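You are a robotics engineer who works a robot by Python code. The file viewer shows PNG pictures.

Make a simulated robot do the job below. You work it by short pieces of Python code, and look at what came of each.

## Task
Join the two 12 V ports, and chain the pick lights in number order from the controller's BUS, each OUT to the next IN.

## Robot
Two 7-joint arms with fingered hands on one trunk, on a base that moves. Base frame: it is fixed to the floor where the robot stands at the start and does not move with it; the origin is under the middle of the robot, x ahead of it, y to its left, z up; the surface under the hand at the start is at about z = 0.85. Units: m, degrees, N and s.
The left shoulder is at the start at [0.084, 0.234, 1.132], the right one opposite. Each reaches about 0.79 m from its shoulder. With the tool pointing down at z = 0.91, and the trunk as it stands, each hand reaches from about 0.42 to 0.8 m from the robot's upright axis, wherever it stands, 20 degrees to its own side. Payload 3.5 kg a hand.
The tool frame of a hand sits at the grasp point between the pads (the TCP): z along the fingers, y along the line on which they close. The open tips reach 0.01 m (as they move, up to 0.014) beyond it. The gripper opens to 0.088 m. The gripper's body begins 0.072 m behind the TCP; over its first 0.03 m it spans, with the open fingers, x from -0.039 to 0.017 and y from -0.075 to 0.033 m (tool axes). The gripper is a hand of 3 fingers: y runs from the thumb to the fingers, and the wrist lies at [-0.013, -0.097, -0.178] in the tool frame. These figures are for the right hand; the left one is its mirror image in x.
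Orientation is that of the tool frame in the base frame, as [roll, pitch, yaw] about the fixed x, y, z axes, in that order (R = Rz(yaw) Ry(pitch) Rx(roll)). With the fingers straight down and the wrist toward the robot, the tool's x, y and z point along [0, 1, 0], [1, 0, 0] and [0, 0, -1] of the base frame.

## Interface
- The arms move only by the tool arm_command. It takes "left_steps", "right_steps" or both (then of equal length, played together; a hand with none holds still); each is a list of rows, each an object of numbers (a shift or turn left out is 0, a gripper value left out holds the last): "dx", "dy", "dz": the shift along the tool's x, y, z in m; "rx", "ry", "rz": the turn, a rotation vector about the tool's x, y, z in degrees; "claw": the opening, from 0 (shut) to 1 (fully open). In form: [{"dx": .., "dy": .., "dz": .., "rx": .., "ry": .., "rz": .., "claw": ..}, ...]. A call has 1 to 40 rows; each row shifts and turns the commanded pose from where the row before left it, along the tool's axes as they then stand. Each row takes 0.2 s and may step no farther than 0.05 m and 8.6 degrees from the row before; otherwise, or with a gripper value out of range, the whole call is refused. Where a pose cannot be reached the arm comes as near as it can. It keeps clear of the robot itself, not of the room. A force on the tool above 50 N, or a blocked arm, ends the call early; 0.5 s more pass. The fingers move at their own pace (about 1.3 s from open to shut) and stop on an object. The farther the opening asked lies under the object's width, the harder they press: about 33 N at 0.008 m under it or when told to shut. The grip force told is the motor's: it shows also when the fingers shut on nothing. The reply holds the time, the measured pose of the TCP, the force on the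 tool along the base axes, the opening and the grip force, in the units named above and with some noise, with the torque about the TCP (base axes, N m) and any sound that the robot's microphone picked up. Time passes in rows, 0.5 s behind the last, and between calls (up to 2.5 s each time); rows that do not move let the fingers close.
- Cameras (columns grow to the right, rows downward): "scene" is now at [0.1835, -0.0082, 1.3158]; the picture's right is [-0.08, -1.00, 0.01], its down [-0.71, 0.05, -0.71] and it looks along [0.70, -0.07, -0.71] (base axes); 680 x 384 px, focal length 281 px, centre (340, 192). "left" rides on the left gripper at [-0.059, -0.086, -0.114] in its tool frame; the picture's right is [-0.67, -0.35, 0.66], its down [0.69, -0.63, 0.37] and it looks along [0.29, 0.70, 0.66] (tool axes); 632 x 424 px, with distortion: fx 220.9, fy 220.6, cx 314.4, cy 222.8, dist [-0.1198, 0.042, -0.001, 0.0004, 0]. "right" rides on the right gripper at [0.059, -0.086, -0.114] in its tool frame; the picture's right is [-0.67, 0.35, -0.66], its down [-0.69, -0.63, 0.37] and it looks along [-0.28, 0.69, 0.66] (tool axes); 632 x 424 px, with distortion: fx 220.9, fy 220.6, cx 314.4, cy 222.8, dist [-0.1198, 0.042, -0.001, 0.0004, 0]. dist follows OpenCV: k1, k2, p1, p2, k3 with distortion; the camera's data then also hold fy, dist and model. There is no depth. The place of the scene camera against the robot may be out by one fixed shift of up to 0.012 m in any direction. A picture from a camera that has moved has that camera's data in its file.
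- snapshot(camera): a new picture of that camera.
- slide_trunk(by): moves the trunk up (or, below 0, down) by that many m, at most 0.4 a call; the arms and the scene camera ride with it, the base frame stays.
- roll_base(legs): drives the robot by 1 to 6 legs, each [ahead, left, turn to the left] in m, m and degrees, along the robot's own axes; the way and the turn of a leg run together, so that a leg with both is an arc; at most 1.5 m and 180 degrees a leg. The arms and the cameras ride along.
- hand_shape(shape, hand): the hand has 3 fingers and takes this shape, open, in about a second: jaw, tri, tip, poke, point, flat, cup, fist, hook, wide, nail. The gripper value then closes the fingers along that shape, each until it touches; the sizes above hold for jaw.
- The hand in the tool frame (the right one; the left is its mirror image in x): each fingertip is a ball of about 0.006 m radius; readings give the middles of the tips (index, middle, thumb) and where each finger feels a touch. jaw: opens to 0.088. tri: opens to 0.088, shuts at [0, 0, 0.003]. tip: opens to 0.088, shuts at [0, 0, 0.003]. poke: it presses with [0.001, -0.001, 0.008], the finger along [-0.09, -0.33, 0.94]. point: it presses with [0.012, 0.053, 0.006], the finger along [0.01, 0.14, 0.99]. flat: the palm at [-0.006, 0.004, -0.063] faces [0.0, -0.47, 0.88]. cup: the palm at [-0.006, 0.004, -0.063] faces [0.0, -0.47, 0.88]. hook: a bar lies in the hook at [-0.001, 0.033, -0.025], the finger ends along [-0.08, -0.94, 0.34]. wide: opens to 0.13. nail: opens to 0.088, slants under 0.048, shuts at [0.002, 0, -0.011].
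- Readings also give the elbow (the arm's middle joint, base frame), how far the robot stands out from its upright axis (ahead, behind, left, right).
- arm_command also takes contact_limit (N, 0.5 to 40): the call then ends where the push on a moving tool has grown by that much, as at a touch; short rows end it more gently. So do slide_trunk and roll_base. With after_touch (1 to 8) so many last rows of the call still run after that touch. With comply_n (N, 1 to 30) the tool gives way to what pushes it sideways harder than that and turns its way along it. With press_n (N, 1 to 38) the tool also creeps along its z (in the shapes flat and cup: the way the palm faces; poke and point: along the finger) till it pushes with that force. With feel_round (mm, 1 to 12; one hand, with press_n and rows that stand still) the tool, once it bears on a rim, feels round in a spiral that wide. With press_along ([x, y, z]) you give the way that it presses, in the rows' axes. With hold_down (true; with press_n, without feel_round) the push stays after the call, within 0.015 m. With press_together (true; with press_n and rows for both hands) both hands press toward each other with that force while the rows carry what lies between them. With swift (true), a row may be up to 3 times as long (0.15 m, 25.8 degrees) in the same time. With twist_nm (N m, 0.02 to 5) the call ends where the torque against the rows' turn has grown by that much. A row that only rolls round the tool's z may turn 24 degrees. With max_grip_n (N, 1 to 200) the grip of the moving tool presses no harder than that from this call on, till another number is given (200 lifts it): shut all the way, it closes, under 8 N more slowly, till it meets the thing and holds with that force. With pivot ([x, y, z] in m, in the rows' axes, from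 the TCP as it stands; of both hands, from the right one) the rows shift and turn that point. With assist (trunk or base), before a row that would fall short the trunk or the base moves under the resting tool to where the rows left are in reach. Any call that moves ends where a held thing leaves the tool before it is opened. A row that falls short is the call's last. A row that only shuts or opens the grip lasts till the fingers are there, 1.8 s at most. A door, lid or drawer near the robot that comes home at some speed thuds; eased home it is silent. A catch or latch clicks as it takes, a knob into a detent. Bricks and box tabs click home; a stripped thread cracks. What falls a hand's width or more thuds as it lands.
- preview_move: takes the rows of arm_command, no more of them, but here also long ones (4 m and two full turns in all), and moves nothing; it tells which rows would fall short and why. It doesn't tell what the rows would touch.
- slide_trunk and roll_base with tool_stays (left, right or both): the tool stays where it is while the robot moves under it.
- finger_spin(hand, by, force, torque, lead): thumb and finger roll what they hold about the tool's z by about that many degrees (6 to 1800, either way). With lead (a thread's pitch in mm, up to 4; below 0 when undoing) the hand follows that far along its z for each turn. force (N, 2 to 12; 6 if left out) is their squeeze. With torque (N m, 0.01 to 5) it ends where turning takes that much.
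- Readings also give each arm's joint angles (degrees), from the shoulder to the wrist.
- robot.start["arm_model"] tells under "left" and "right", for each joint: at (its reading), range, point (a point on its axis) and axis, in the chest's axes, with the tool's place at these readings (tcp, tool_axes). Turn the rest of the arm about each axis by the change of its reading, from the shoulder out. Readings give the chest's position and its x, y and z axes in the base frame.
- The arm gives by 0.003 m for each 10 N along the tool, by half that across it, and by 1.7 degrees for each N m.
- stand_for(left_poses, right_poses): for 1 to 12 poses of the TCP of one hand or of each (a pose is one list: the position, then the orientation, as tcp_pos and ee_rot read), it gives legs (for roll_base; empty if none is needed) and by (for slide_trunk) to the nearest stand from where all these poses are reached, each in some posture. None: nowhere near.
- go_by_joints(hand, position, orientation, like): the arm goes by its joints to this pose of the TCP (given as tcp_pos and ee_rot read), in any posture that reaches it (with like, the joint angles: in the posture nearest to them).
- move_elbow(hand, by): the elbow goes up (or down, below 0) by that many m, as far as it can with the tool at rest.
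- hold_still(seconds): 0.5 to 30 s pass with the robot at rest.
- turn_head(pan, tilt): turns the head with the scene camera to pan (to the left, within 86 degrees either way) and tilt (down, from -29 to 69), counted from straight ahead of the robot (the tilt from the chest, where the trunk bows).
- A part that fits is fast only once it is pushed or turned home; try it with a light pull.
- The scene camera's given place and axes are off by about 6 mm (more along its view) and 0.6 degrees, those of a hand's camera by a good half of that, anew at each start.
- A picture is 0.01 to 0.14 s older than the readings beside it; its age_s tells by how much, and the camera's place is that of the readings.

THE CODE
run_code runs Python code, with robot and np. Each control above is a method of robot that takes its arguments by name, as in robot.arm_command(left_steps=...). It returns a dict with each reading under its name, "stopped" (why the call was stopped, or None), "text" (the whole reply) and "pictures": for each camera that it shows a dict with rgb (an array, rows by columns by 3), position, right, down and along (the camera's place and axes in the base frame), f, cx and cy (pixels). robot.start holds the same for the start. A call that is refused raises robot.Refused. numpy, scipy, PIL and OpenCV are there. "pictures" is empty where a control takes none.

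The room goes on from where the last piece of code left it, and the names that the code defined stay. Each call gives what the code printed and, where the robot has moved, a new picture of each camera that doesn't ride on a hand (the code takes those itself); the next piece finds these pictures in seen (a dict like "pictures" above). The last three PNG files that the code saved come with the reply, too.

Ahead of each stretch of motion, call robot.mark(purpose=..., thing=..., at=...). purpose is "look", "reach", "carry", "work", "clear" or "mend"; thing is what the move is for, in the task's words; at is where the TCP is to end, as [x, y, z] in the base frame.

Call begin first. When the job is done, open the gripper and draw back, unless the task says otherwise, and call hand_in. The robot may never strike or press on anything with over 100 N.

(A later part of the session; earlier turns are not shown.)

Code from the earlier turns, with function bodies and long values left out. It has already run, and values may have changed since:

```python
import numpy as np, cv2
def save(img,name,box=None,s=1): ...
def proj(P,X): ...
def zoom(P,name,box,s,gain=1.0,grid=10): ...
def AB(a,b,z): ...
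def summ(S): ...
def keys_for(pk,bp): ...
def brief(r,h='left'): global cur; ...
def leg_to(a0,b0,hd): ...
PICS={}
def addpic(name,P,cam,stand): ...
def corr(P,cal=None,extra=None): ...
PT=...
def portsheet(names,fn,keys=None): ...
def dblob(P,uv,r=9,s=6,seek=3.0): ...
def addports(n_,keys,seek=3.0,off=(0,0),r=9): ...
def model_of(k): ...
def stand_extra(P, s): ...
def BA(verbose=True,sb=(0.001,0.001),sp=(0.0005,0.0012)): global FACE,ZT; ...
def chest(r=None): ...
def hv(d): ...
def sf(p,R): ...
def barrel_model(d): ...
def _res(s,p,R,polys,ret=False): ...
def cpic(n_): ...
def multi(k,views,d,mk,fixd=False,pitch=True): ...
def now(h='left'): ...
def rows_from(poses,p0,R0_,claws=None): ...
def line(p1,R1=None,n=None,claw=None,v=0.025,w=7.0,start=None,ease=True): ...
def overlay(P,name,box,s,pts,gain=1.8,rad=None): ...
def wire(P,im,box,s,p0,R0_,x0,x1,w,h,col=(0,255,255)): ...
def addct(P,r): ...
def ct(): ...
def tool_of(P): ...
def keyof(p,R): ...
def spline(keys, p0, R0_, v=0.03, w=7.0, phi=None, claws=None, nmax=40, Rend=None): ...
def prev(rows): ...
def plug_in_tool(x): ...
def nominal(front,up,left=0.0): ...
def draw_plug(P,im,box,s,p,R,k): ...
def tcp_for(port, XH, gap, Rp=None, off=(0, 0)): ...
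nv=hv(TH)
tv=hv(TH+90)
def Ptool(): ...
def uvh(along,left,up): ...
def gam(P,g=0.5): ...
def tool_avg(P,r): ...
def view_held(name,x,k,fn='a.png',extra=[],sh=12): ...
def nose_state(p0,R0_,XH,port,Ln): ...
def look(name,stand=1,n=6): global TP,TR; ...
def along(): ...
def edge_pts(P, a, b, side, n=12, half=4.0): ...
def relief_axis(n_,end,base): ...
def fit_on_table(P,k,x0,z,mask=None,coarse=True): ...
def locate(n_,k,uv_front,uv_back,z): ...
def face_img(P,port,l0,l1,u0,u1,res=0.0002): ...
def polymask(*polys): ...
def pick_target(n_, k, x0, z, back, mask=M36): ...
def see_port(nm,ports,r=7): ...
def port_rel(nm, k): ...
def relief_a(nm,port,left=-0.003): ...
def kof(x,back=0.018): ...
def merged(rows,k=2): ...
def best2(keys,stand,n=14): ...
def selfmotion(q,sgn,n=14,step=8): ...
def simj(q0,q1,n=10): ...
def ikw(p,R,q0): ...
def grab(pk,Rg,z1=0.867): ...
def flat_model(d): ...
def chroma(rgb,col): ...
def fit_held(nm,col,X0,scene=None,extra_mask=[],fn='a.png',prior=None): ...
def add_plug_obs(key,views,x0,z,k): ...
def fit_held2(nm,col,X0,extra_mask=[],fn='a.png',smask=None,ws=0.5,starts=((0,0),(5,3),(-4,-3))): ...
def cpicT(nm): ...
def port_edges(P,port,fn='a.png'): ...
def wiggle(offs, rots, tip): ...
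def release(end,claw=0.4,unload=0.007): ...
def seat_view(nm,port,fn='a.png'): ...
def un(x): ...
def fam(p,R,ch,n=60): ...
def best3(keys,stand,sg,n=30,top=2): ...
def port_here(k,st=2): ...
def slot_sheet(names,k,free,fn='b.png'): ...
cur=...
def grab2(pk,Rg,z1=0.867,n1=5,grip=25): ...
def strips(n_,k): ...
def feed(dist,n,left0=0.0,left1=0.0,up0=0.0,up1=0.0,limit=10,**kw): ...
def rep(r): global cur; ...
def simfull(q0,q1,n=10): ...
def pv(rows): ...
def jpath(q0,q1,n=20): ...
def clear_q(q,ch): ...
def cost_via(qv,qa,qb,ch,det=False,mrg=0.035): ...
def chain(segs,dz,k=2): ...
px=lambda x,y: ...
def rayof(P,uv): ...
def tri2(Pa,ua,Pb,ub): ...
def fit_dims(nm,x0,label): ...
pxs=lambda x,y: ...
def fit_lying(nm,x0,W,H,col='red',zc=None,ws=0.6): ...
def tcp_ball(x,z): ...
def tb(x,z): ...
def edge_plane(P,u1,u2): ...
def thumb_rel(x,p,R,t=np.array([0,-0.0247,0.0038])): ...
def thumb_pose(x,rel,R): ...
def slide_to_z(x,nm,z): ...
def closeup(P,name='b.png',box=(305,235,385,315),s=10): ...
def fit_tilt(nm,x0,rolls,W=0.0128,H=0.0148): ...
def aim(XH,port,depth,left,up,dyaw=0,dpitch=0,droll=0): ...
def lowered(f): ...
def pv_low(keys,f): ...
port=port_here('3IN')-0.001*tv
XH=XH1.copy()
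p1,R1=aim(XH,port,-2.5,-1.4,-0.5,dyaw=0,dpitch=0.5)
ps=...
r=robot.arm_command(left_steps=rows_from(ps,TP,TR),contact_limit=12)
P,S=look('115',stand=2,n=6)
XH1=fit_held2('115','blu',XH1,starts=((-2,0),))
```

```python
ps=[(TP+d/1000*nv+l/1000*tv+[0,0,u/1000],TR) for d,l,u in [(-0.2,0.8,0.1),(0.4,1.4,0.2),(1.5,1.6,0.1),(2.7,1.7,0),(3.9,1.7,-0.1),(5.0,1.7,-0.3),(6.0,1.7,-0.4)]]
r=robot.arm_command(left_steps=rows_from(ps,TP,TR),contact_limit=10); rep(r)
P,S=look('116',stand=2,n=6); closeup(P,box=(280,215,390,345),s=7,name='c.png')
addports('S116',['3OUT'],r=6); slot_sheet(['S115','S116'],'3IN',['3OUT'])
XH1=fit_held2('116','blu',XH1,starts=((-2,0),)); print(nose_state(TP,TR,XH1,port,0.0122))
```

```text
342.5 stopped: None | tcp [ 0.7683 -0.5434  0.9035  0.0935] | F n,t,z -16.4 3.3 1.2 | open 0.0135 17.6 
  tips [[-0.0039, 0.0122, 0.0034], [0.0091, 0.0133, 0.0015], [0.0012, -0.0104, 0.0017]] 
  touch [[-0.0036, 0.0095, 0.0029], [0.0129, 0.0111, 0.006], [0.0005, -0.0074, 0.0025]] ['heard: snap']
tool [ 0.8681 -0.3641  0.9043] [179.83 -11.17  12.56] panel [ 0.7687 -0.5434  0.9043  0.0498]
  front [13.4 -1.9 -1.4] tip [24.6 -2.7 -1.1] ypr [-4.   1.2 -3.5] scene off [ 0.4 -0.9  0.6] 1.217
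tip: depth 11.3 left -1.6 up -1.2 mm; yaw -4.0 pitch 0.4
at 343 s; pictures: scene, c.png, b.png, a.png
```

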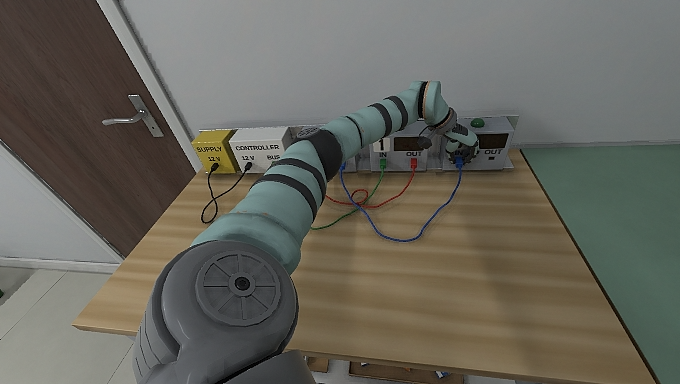

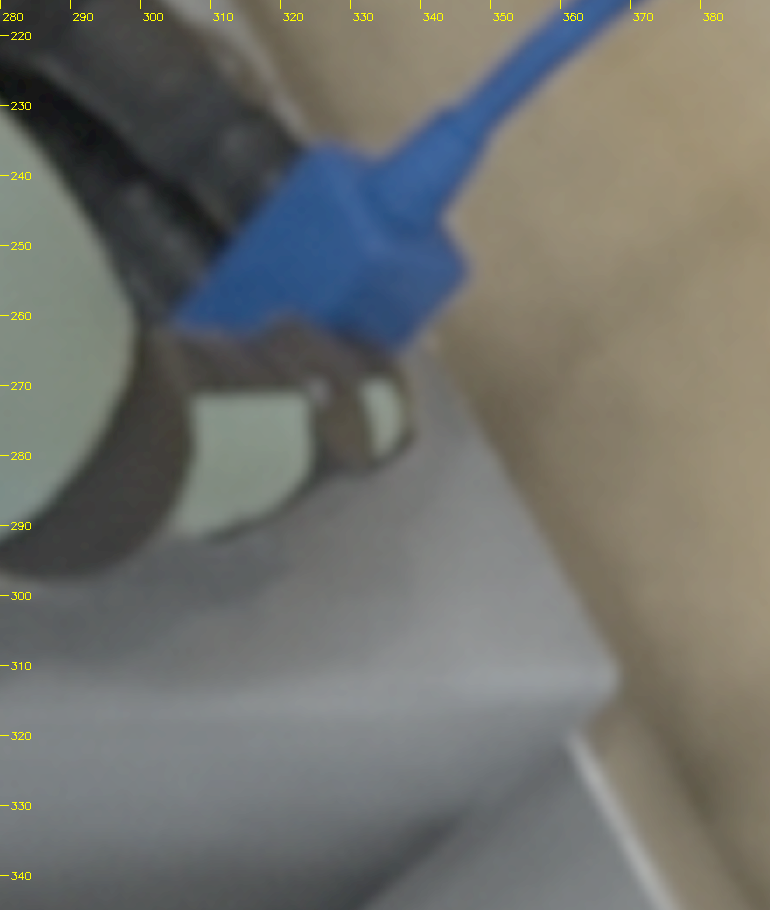

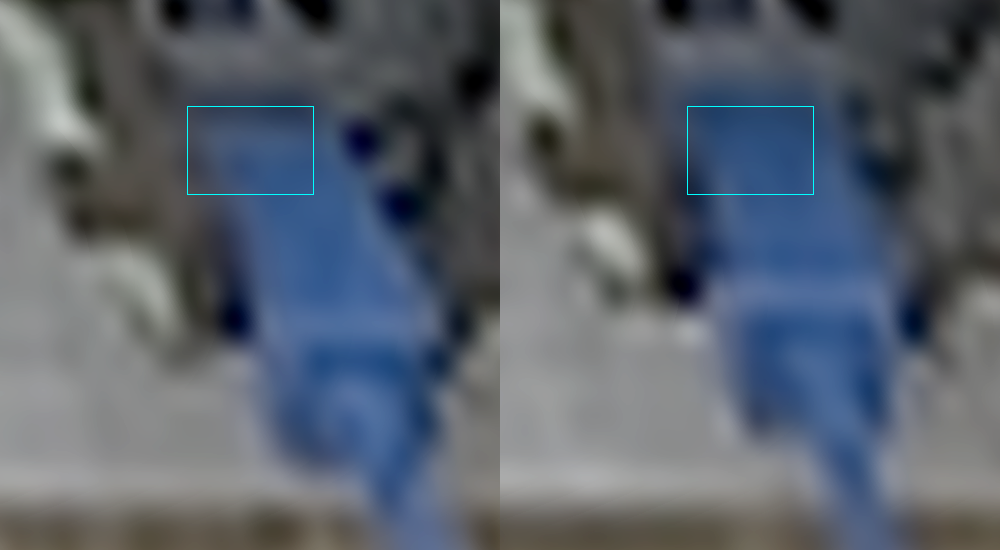

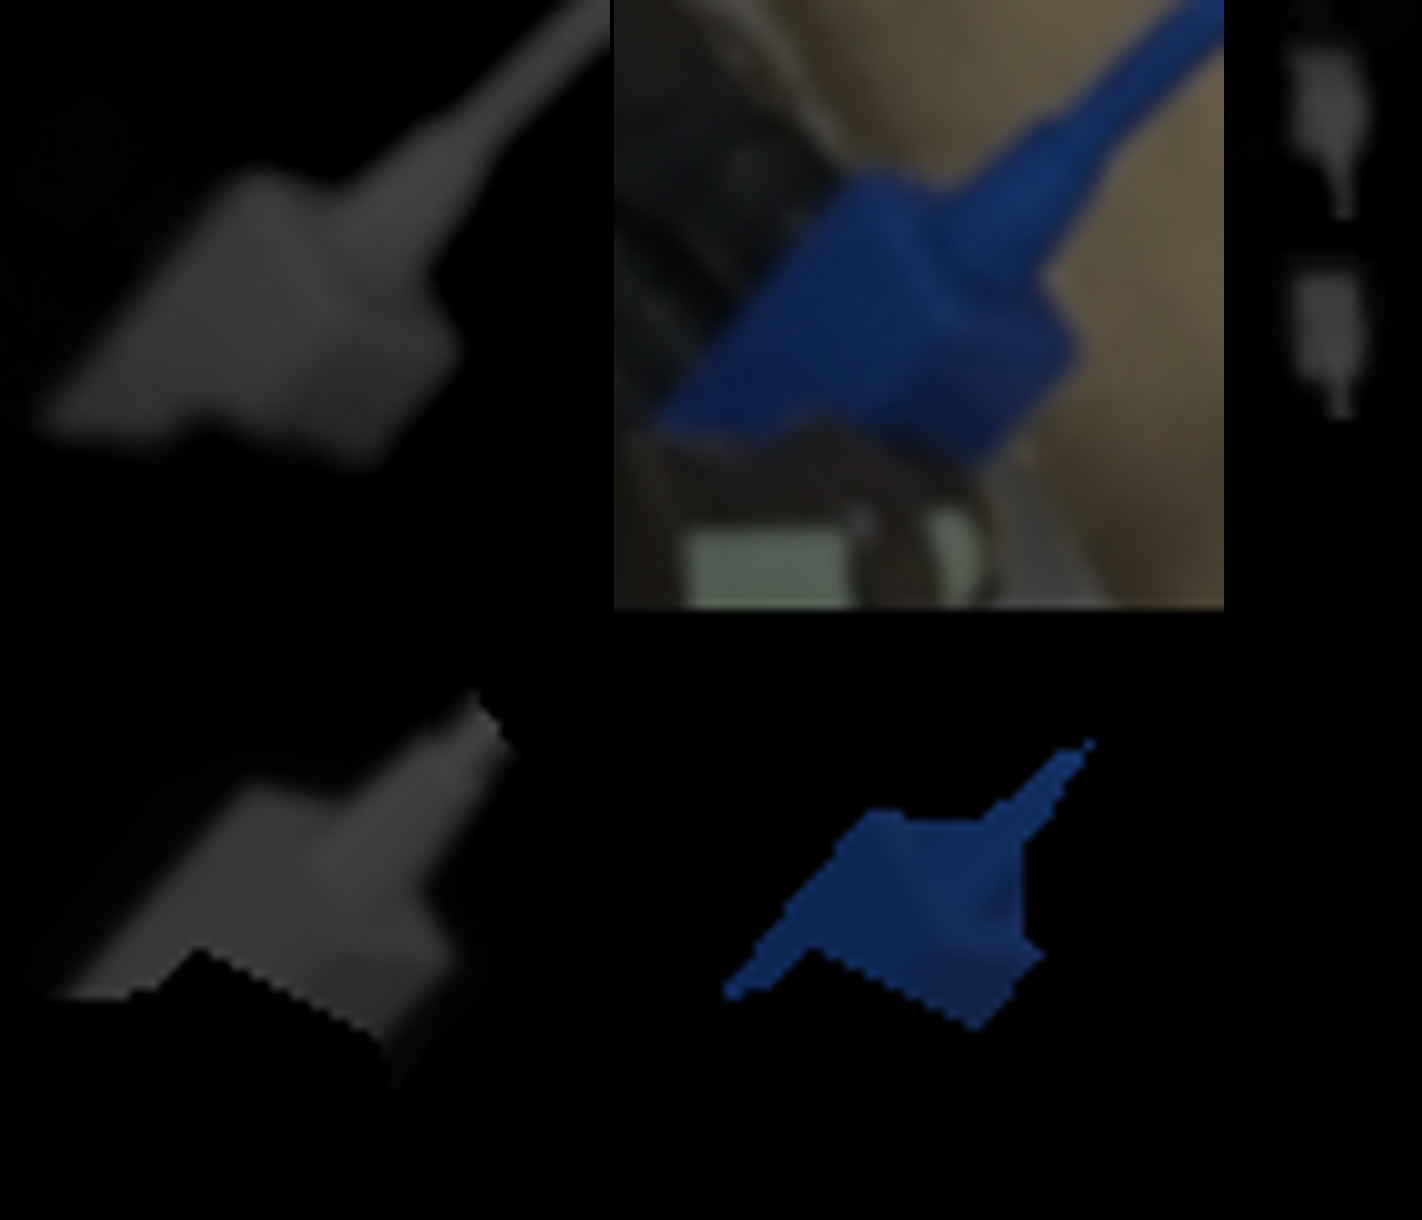

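```python
end=(0.71,-0.538,0.965,-2)
robot.mark(purpose='clear',thing='blue plug',at=AB(*end[:3]).tolist())
r=robot.arm_command(left_steps=release(end,unload=0.007)); rep(r)
P,S=look('117',stand=2,n=8); seat_view('117',port_here('3IN')-0.001*tv-[0,0,0.0007],fn='b.png')
save(P['rgb'],'a.png',s=2)
keys=[(0.63,-0.42,1.02,0),(0.56,-0.20,1.06,5),(0.53,-0.08,1.07,8)]
rows=spline(keys,TP,TR,v=0.035,claws=[0.4,0.6,0.9,1.0]); pv(rows)
```

```text
346.4 stopped: None | tcp [ 0.7154 -0.5386  0.9634 -1.4065] | F n,t,z -0.8 0.6 0.4 | open 0.0354 0.0 
  tips [[-0.005, 0.0232, 0.0025], [0.0086, 0.0245, 0.0035], [0.0, -0.0244, 0.0023]] 
  touch None []
tool [ 0.8148 -0.3707  0.9631] [-180.    -12.26   11.09] panel [ 0.7152 -0.5383  0.9631 -1.4178]
18 left hand would fall short: row 12, 13, 14, 15, 16, 17, 18 (row 12: joint 2 at its end (1 is at the shoulder); short by 0.004 m and 0.0 degrees; another posture of the arm reaches the last pose; with assist the robot looks for a place from which the rows are in reach)
at 346 s; pictures: scene, b.png, a.png
```

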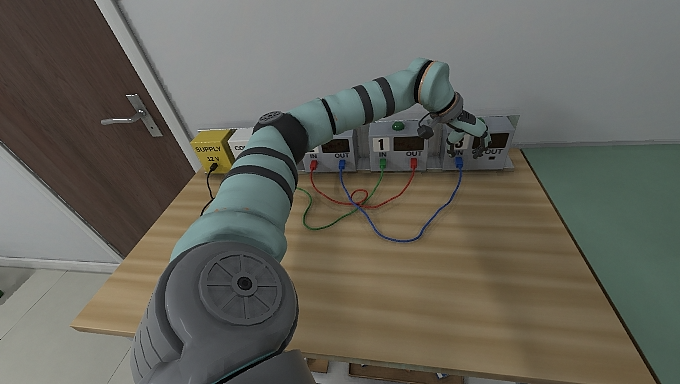

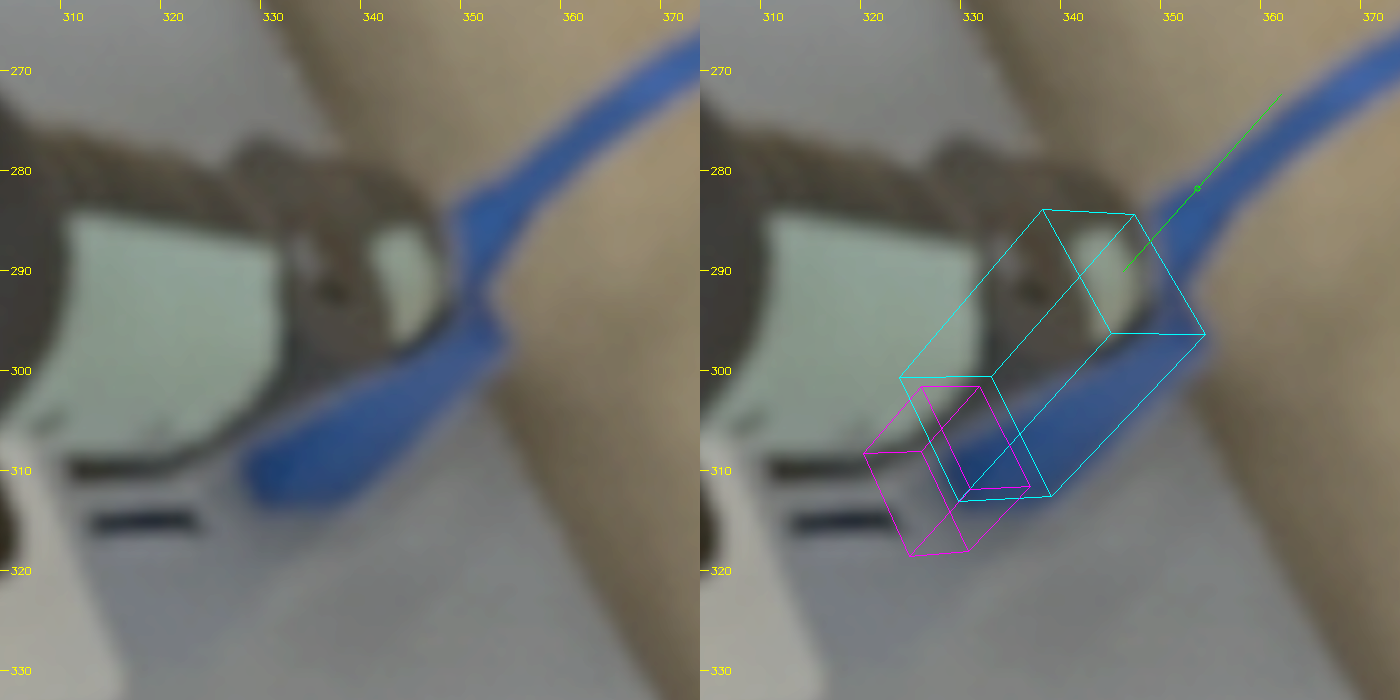

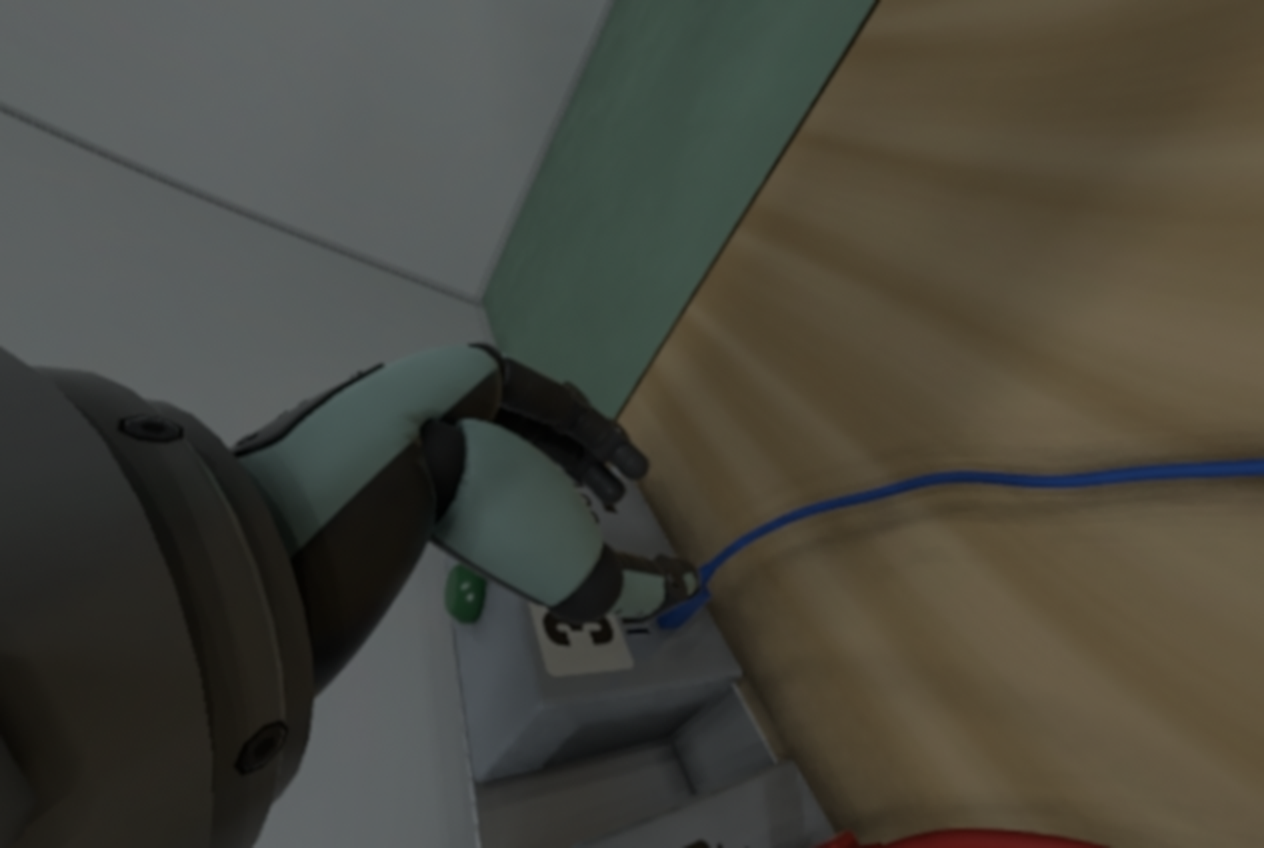

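```python
keys=[(0.64,-0.46,1.005,2),(0.56,-0.33,1.03,12)]
rows=spline(keys,TP,TR,v=0.033,claws=[0.4,0.7,1.0])
if pv(rows):
    robot.mark(purpose='clear',thing='the wired panel',at=AB(*keys[-1][:3]).tolist())
    r=robot.arm_command(left_steps=rows); rep(r)
    P,S=look('118',stand=2,n=8)
    g_=lambda im: np.clip((im/255.)**0.7*1.25*255,0,255).astype(np.uint8)
    save(g_(P['rgb']),'a.png',s=2)
    zoom(S,'b.png',(180,100,530,260),3.8,1.1,grid=0)
    zoom(PICS['S110'],'c.png',(185,110,400,235),6,1.1,grid=0)
```

```text
12 every row is in reach
349.3 stopped: None | tcp [ 0.561  -0.3283  1.0285 11.8935] | F n,t,z 0.8 -0.3 -0.3 | open 0.0819 0.1 
  tips [[-0.0045, 0.0491, 0.0019], [0.0093, 0.051, 0.0034], [-0.0002, -0.0495, 0.0008]] 
  touch None []
tool [ 0.6186 -0.1992  1.0292] [-179.92  -12.09   24.43] panel [ 0.5608 -0.3285  1.0292 11.9273]
at 351 s; pictures: scene, a.png, b.png, c.png
```

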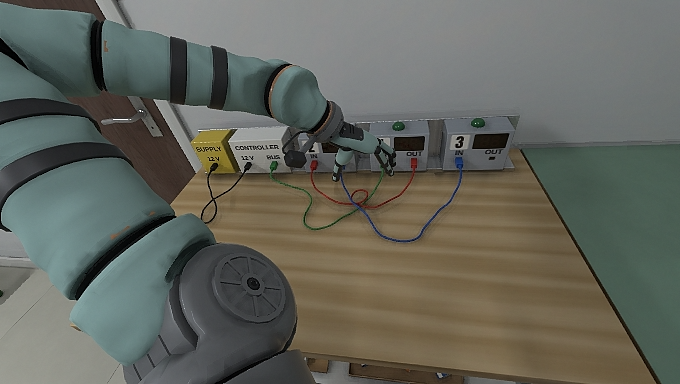

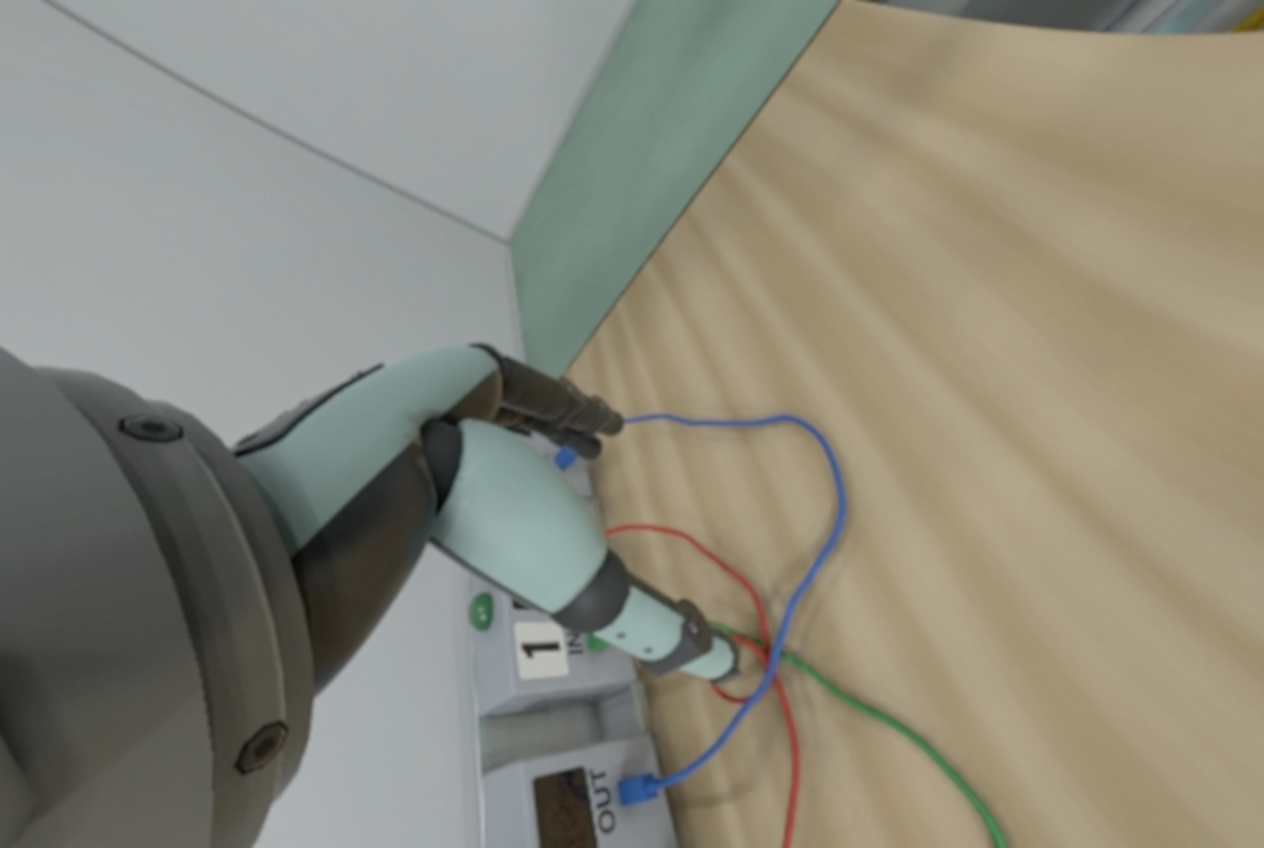

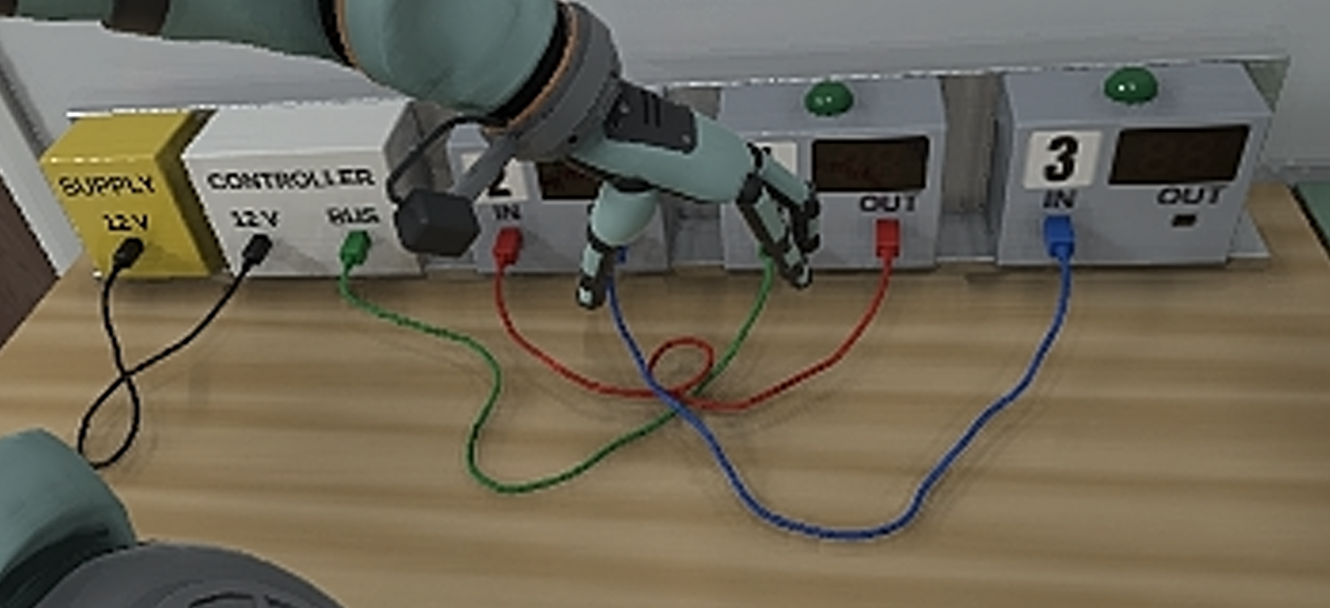

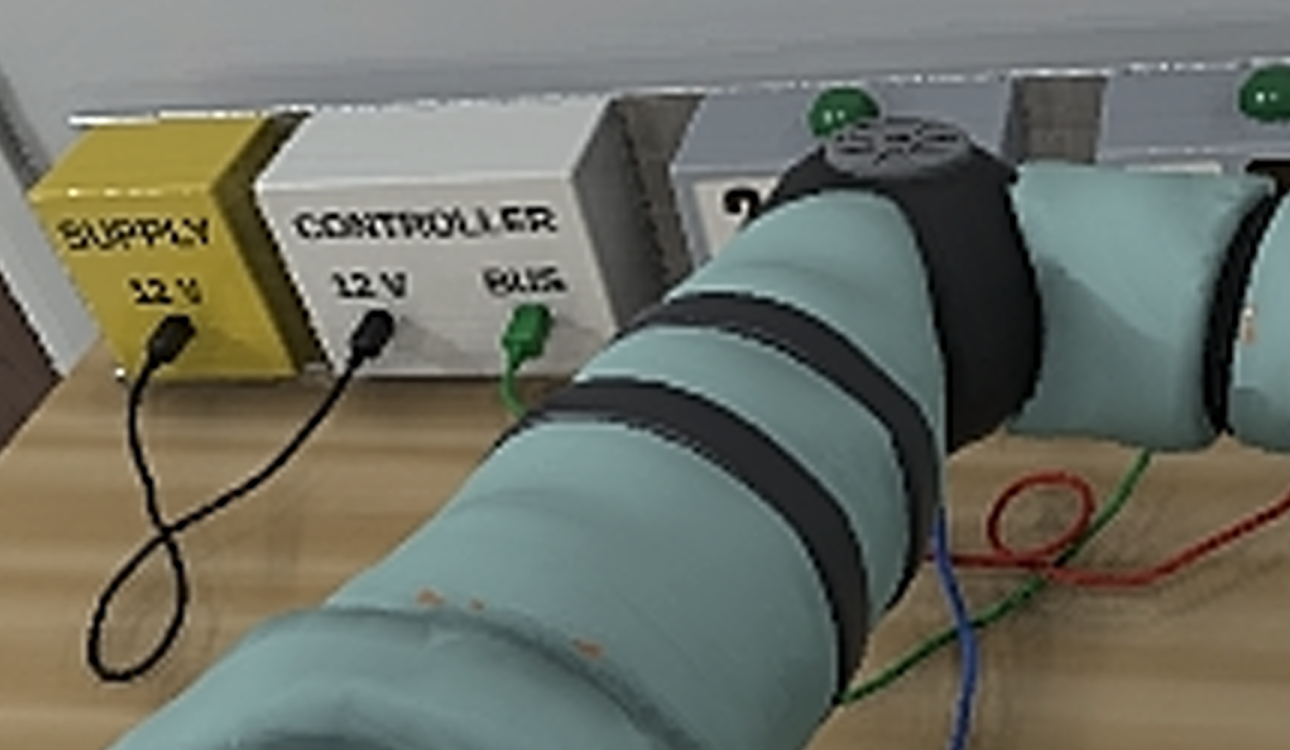

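```python
ims=[]
for k,n_ in (('S12','S118'),('C12','S118'),('BUS','S118'),('1IN','S117'),('1OUT','S118'),('2IN','S118'),('2OUT','S117'),('3IN','S118')):
    Pq=cpic(n_); u=np.round(proj(Pq,PT[k]-0.012*nv)); box=(u[0]-13,u[1]-14,u[0]+13,u[1]+14)
    im=np.ascontiguousarray(zoom(gam(Pq,0.75),None,box,12,1.2,grid=0))
    q=proj(Pq,PT[k]); cv2.drawMarker(im,(int((q[0]-box[0])*12),int((q[1]-box[1])*12)),(255,255,0),0,10); cv2.putText(im,k,(5,325),0,0.7,(255,255,0),2); ims.append(im)
save(np.vstack([np.hstack(ims[:4]),np.hstack(ims[4:])]),'a.png')
print(cur['left_opening'],cur['right_opening'],cur['left_wrist_force'],cur['right_wrist_force'])
```

```text
0.0819 0.0878 [0.8, -0.1, -0.3] [-0.2, -0.2, 0.0]
at 351 s; pictures: a.png
```

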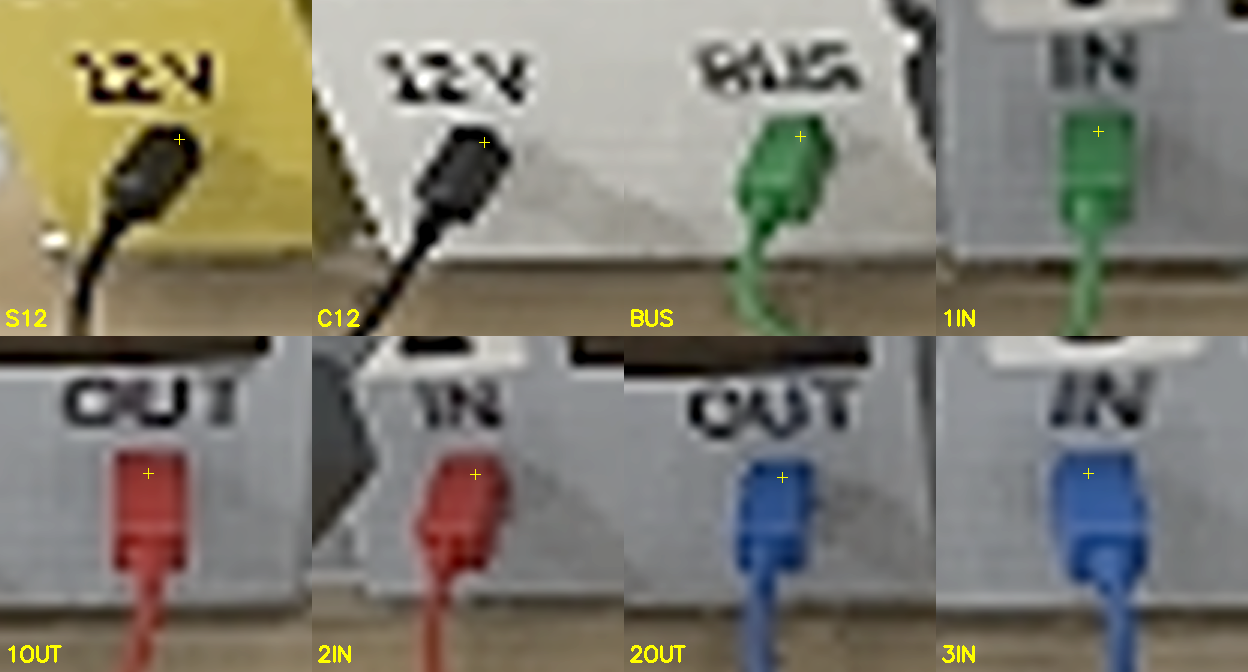

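Request:
hand_in()

```text
Handed in.
```

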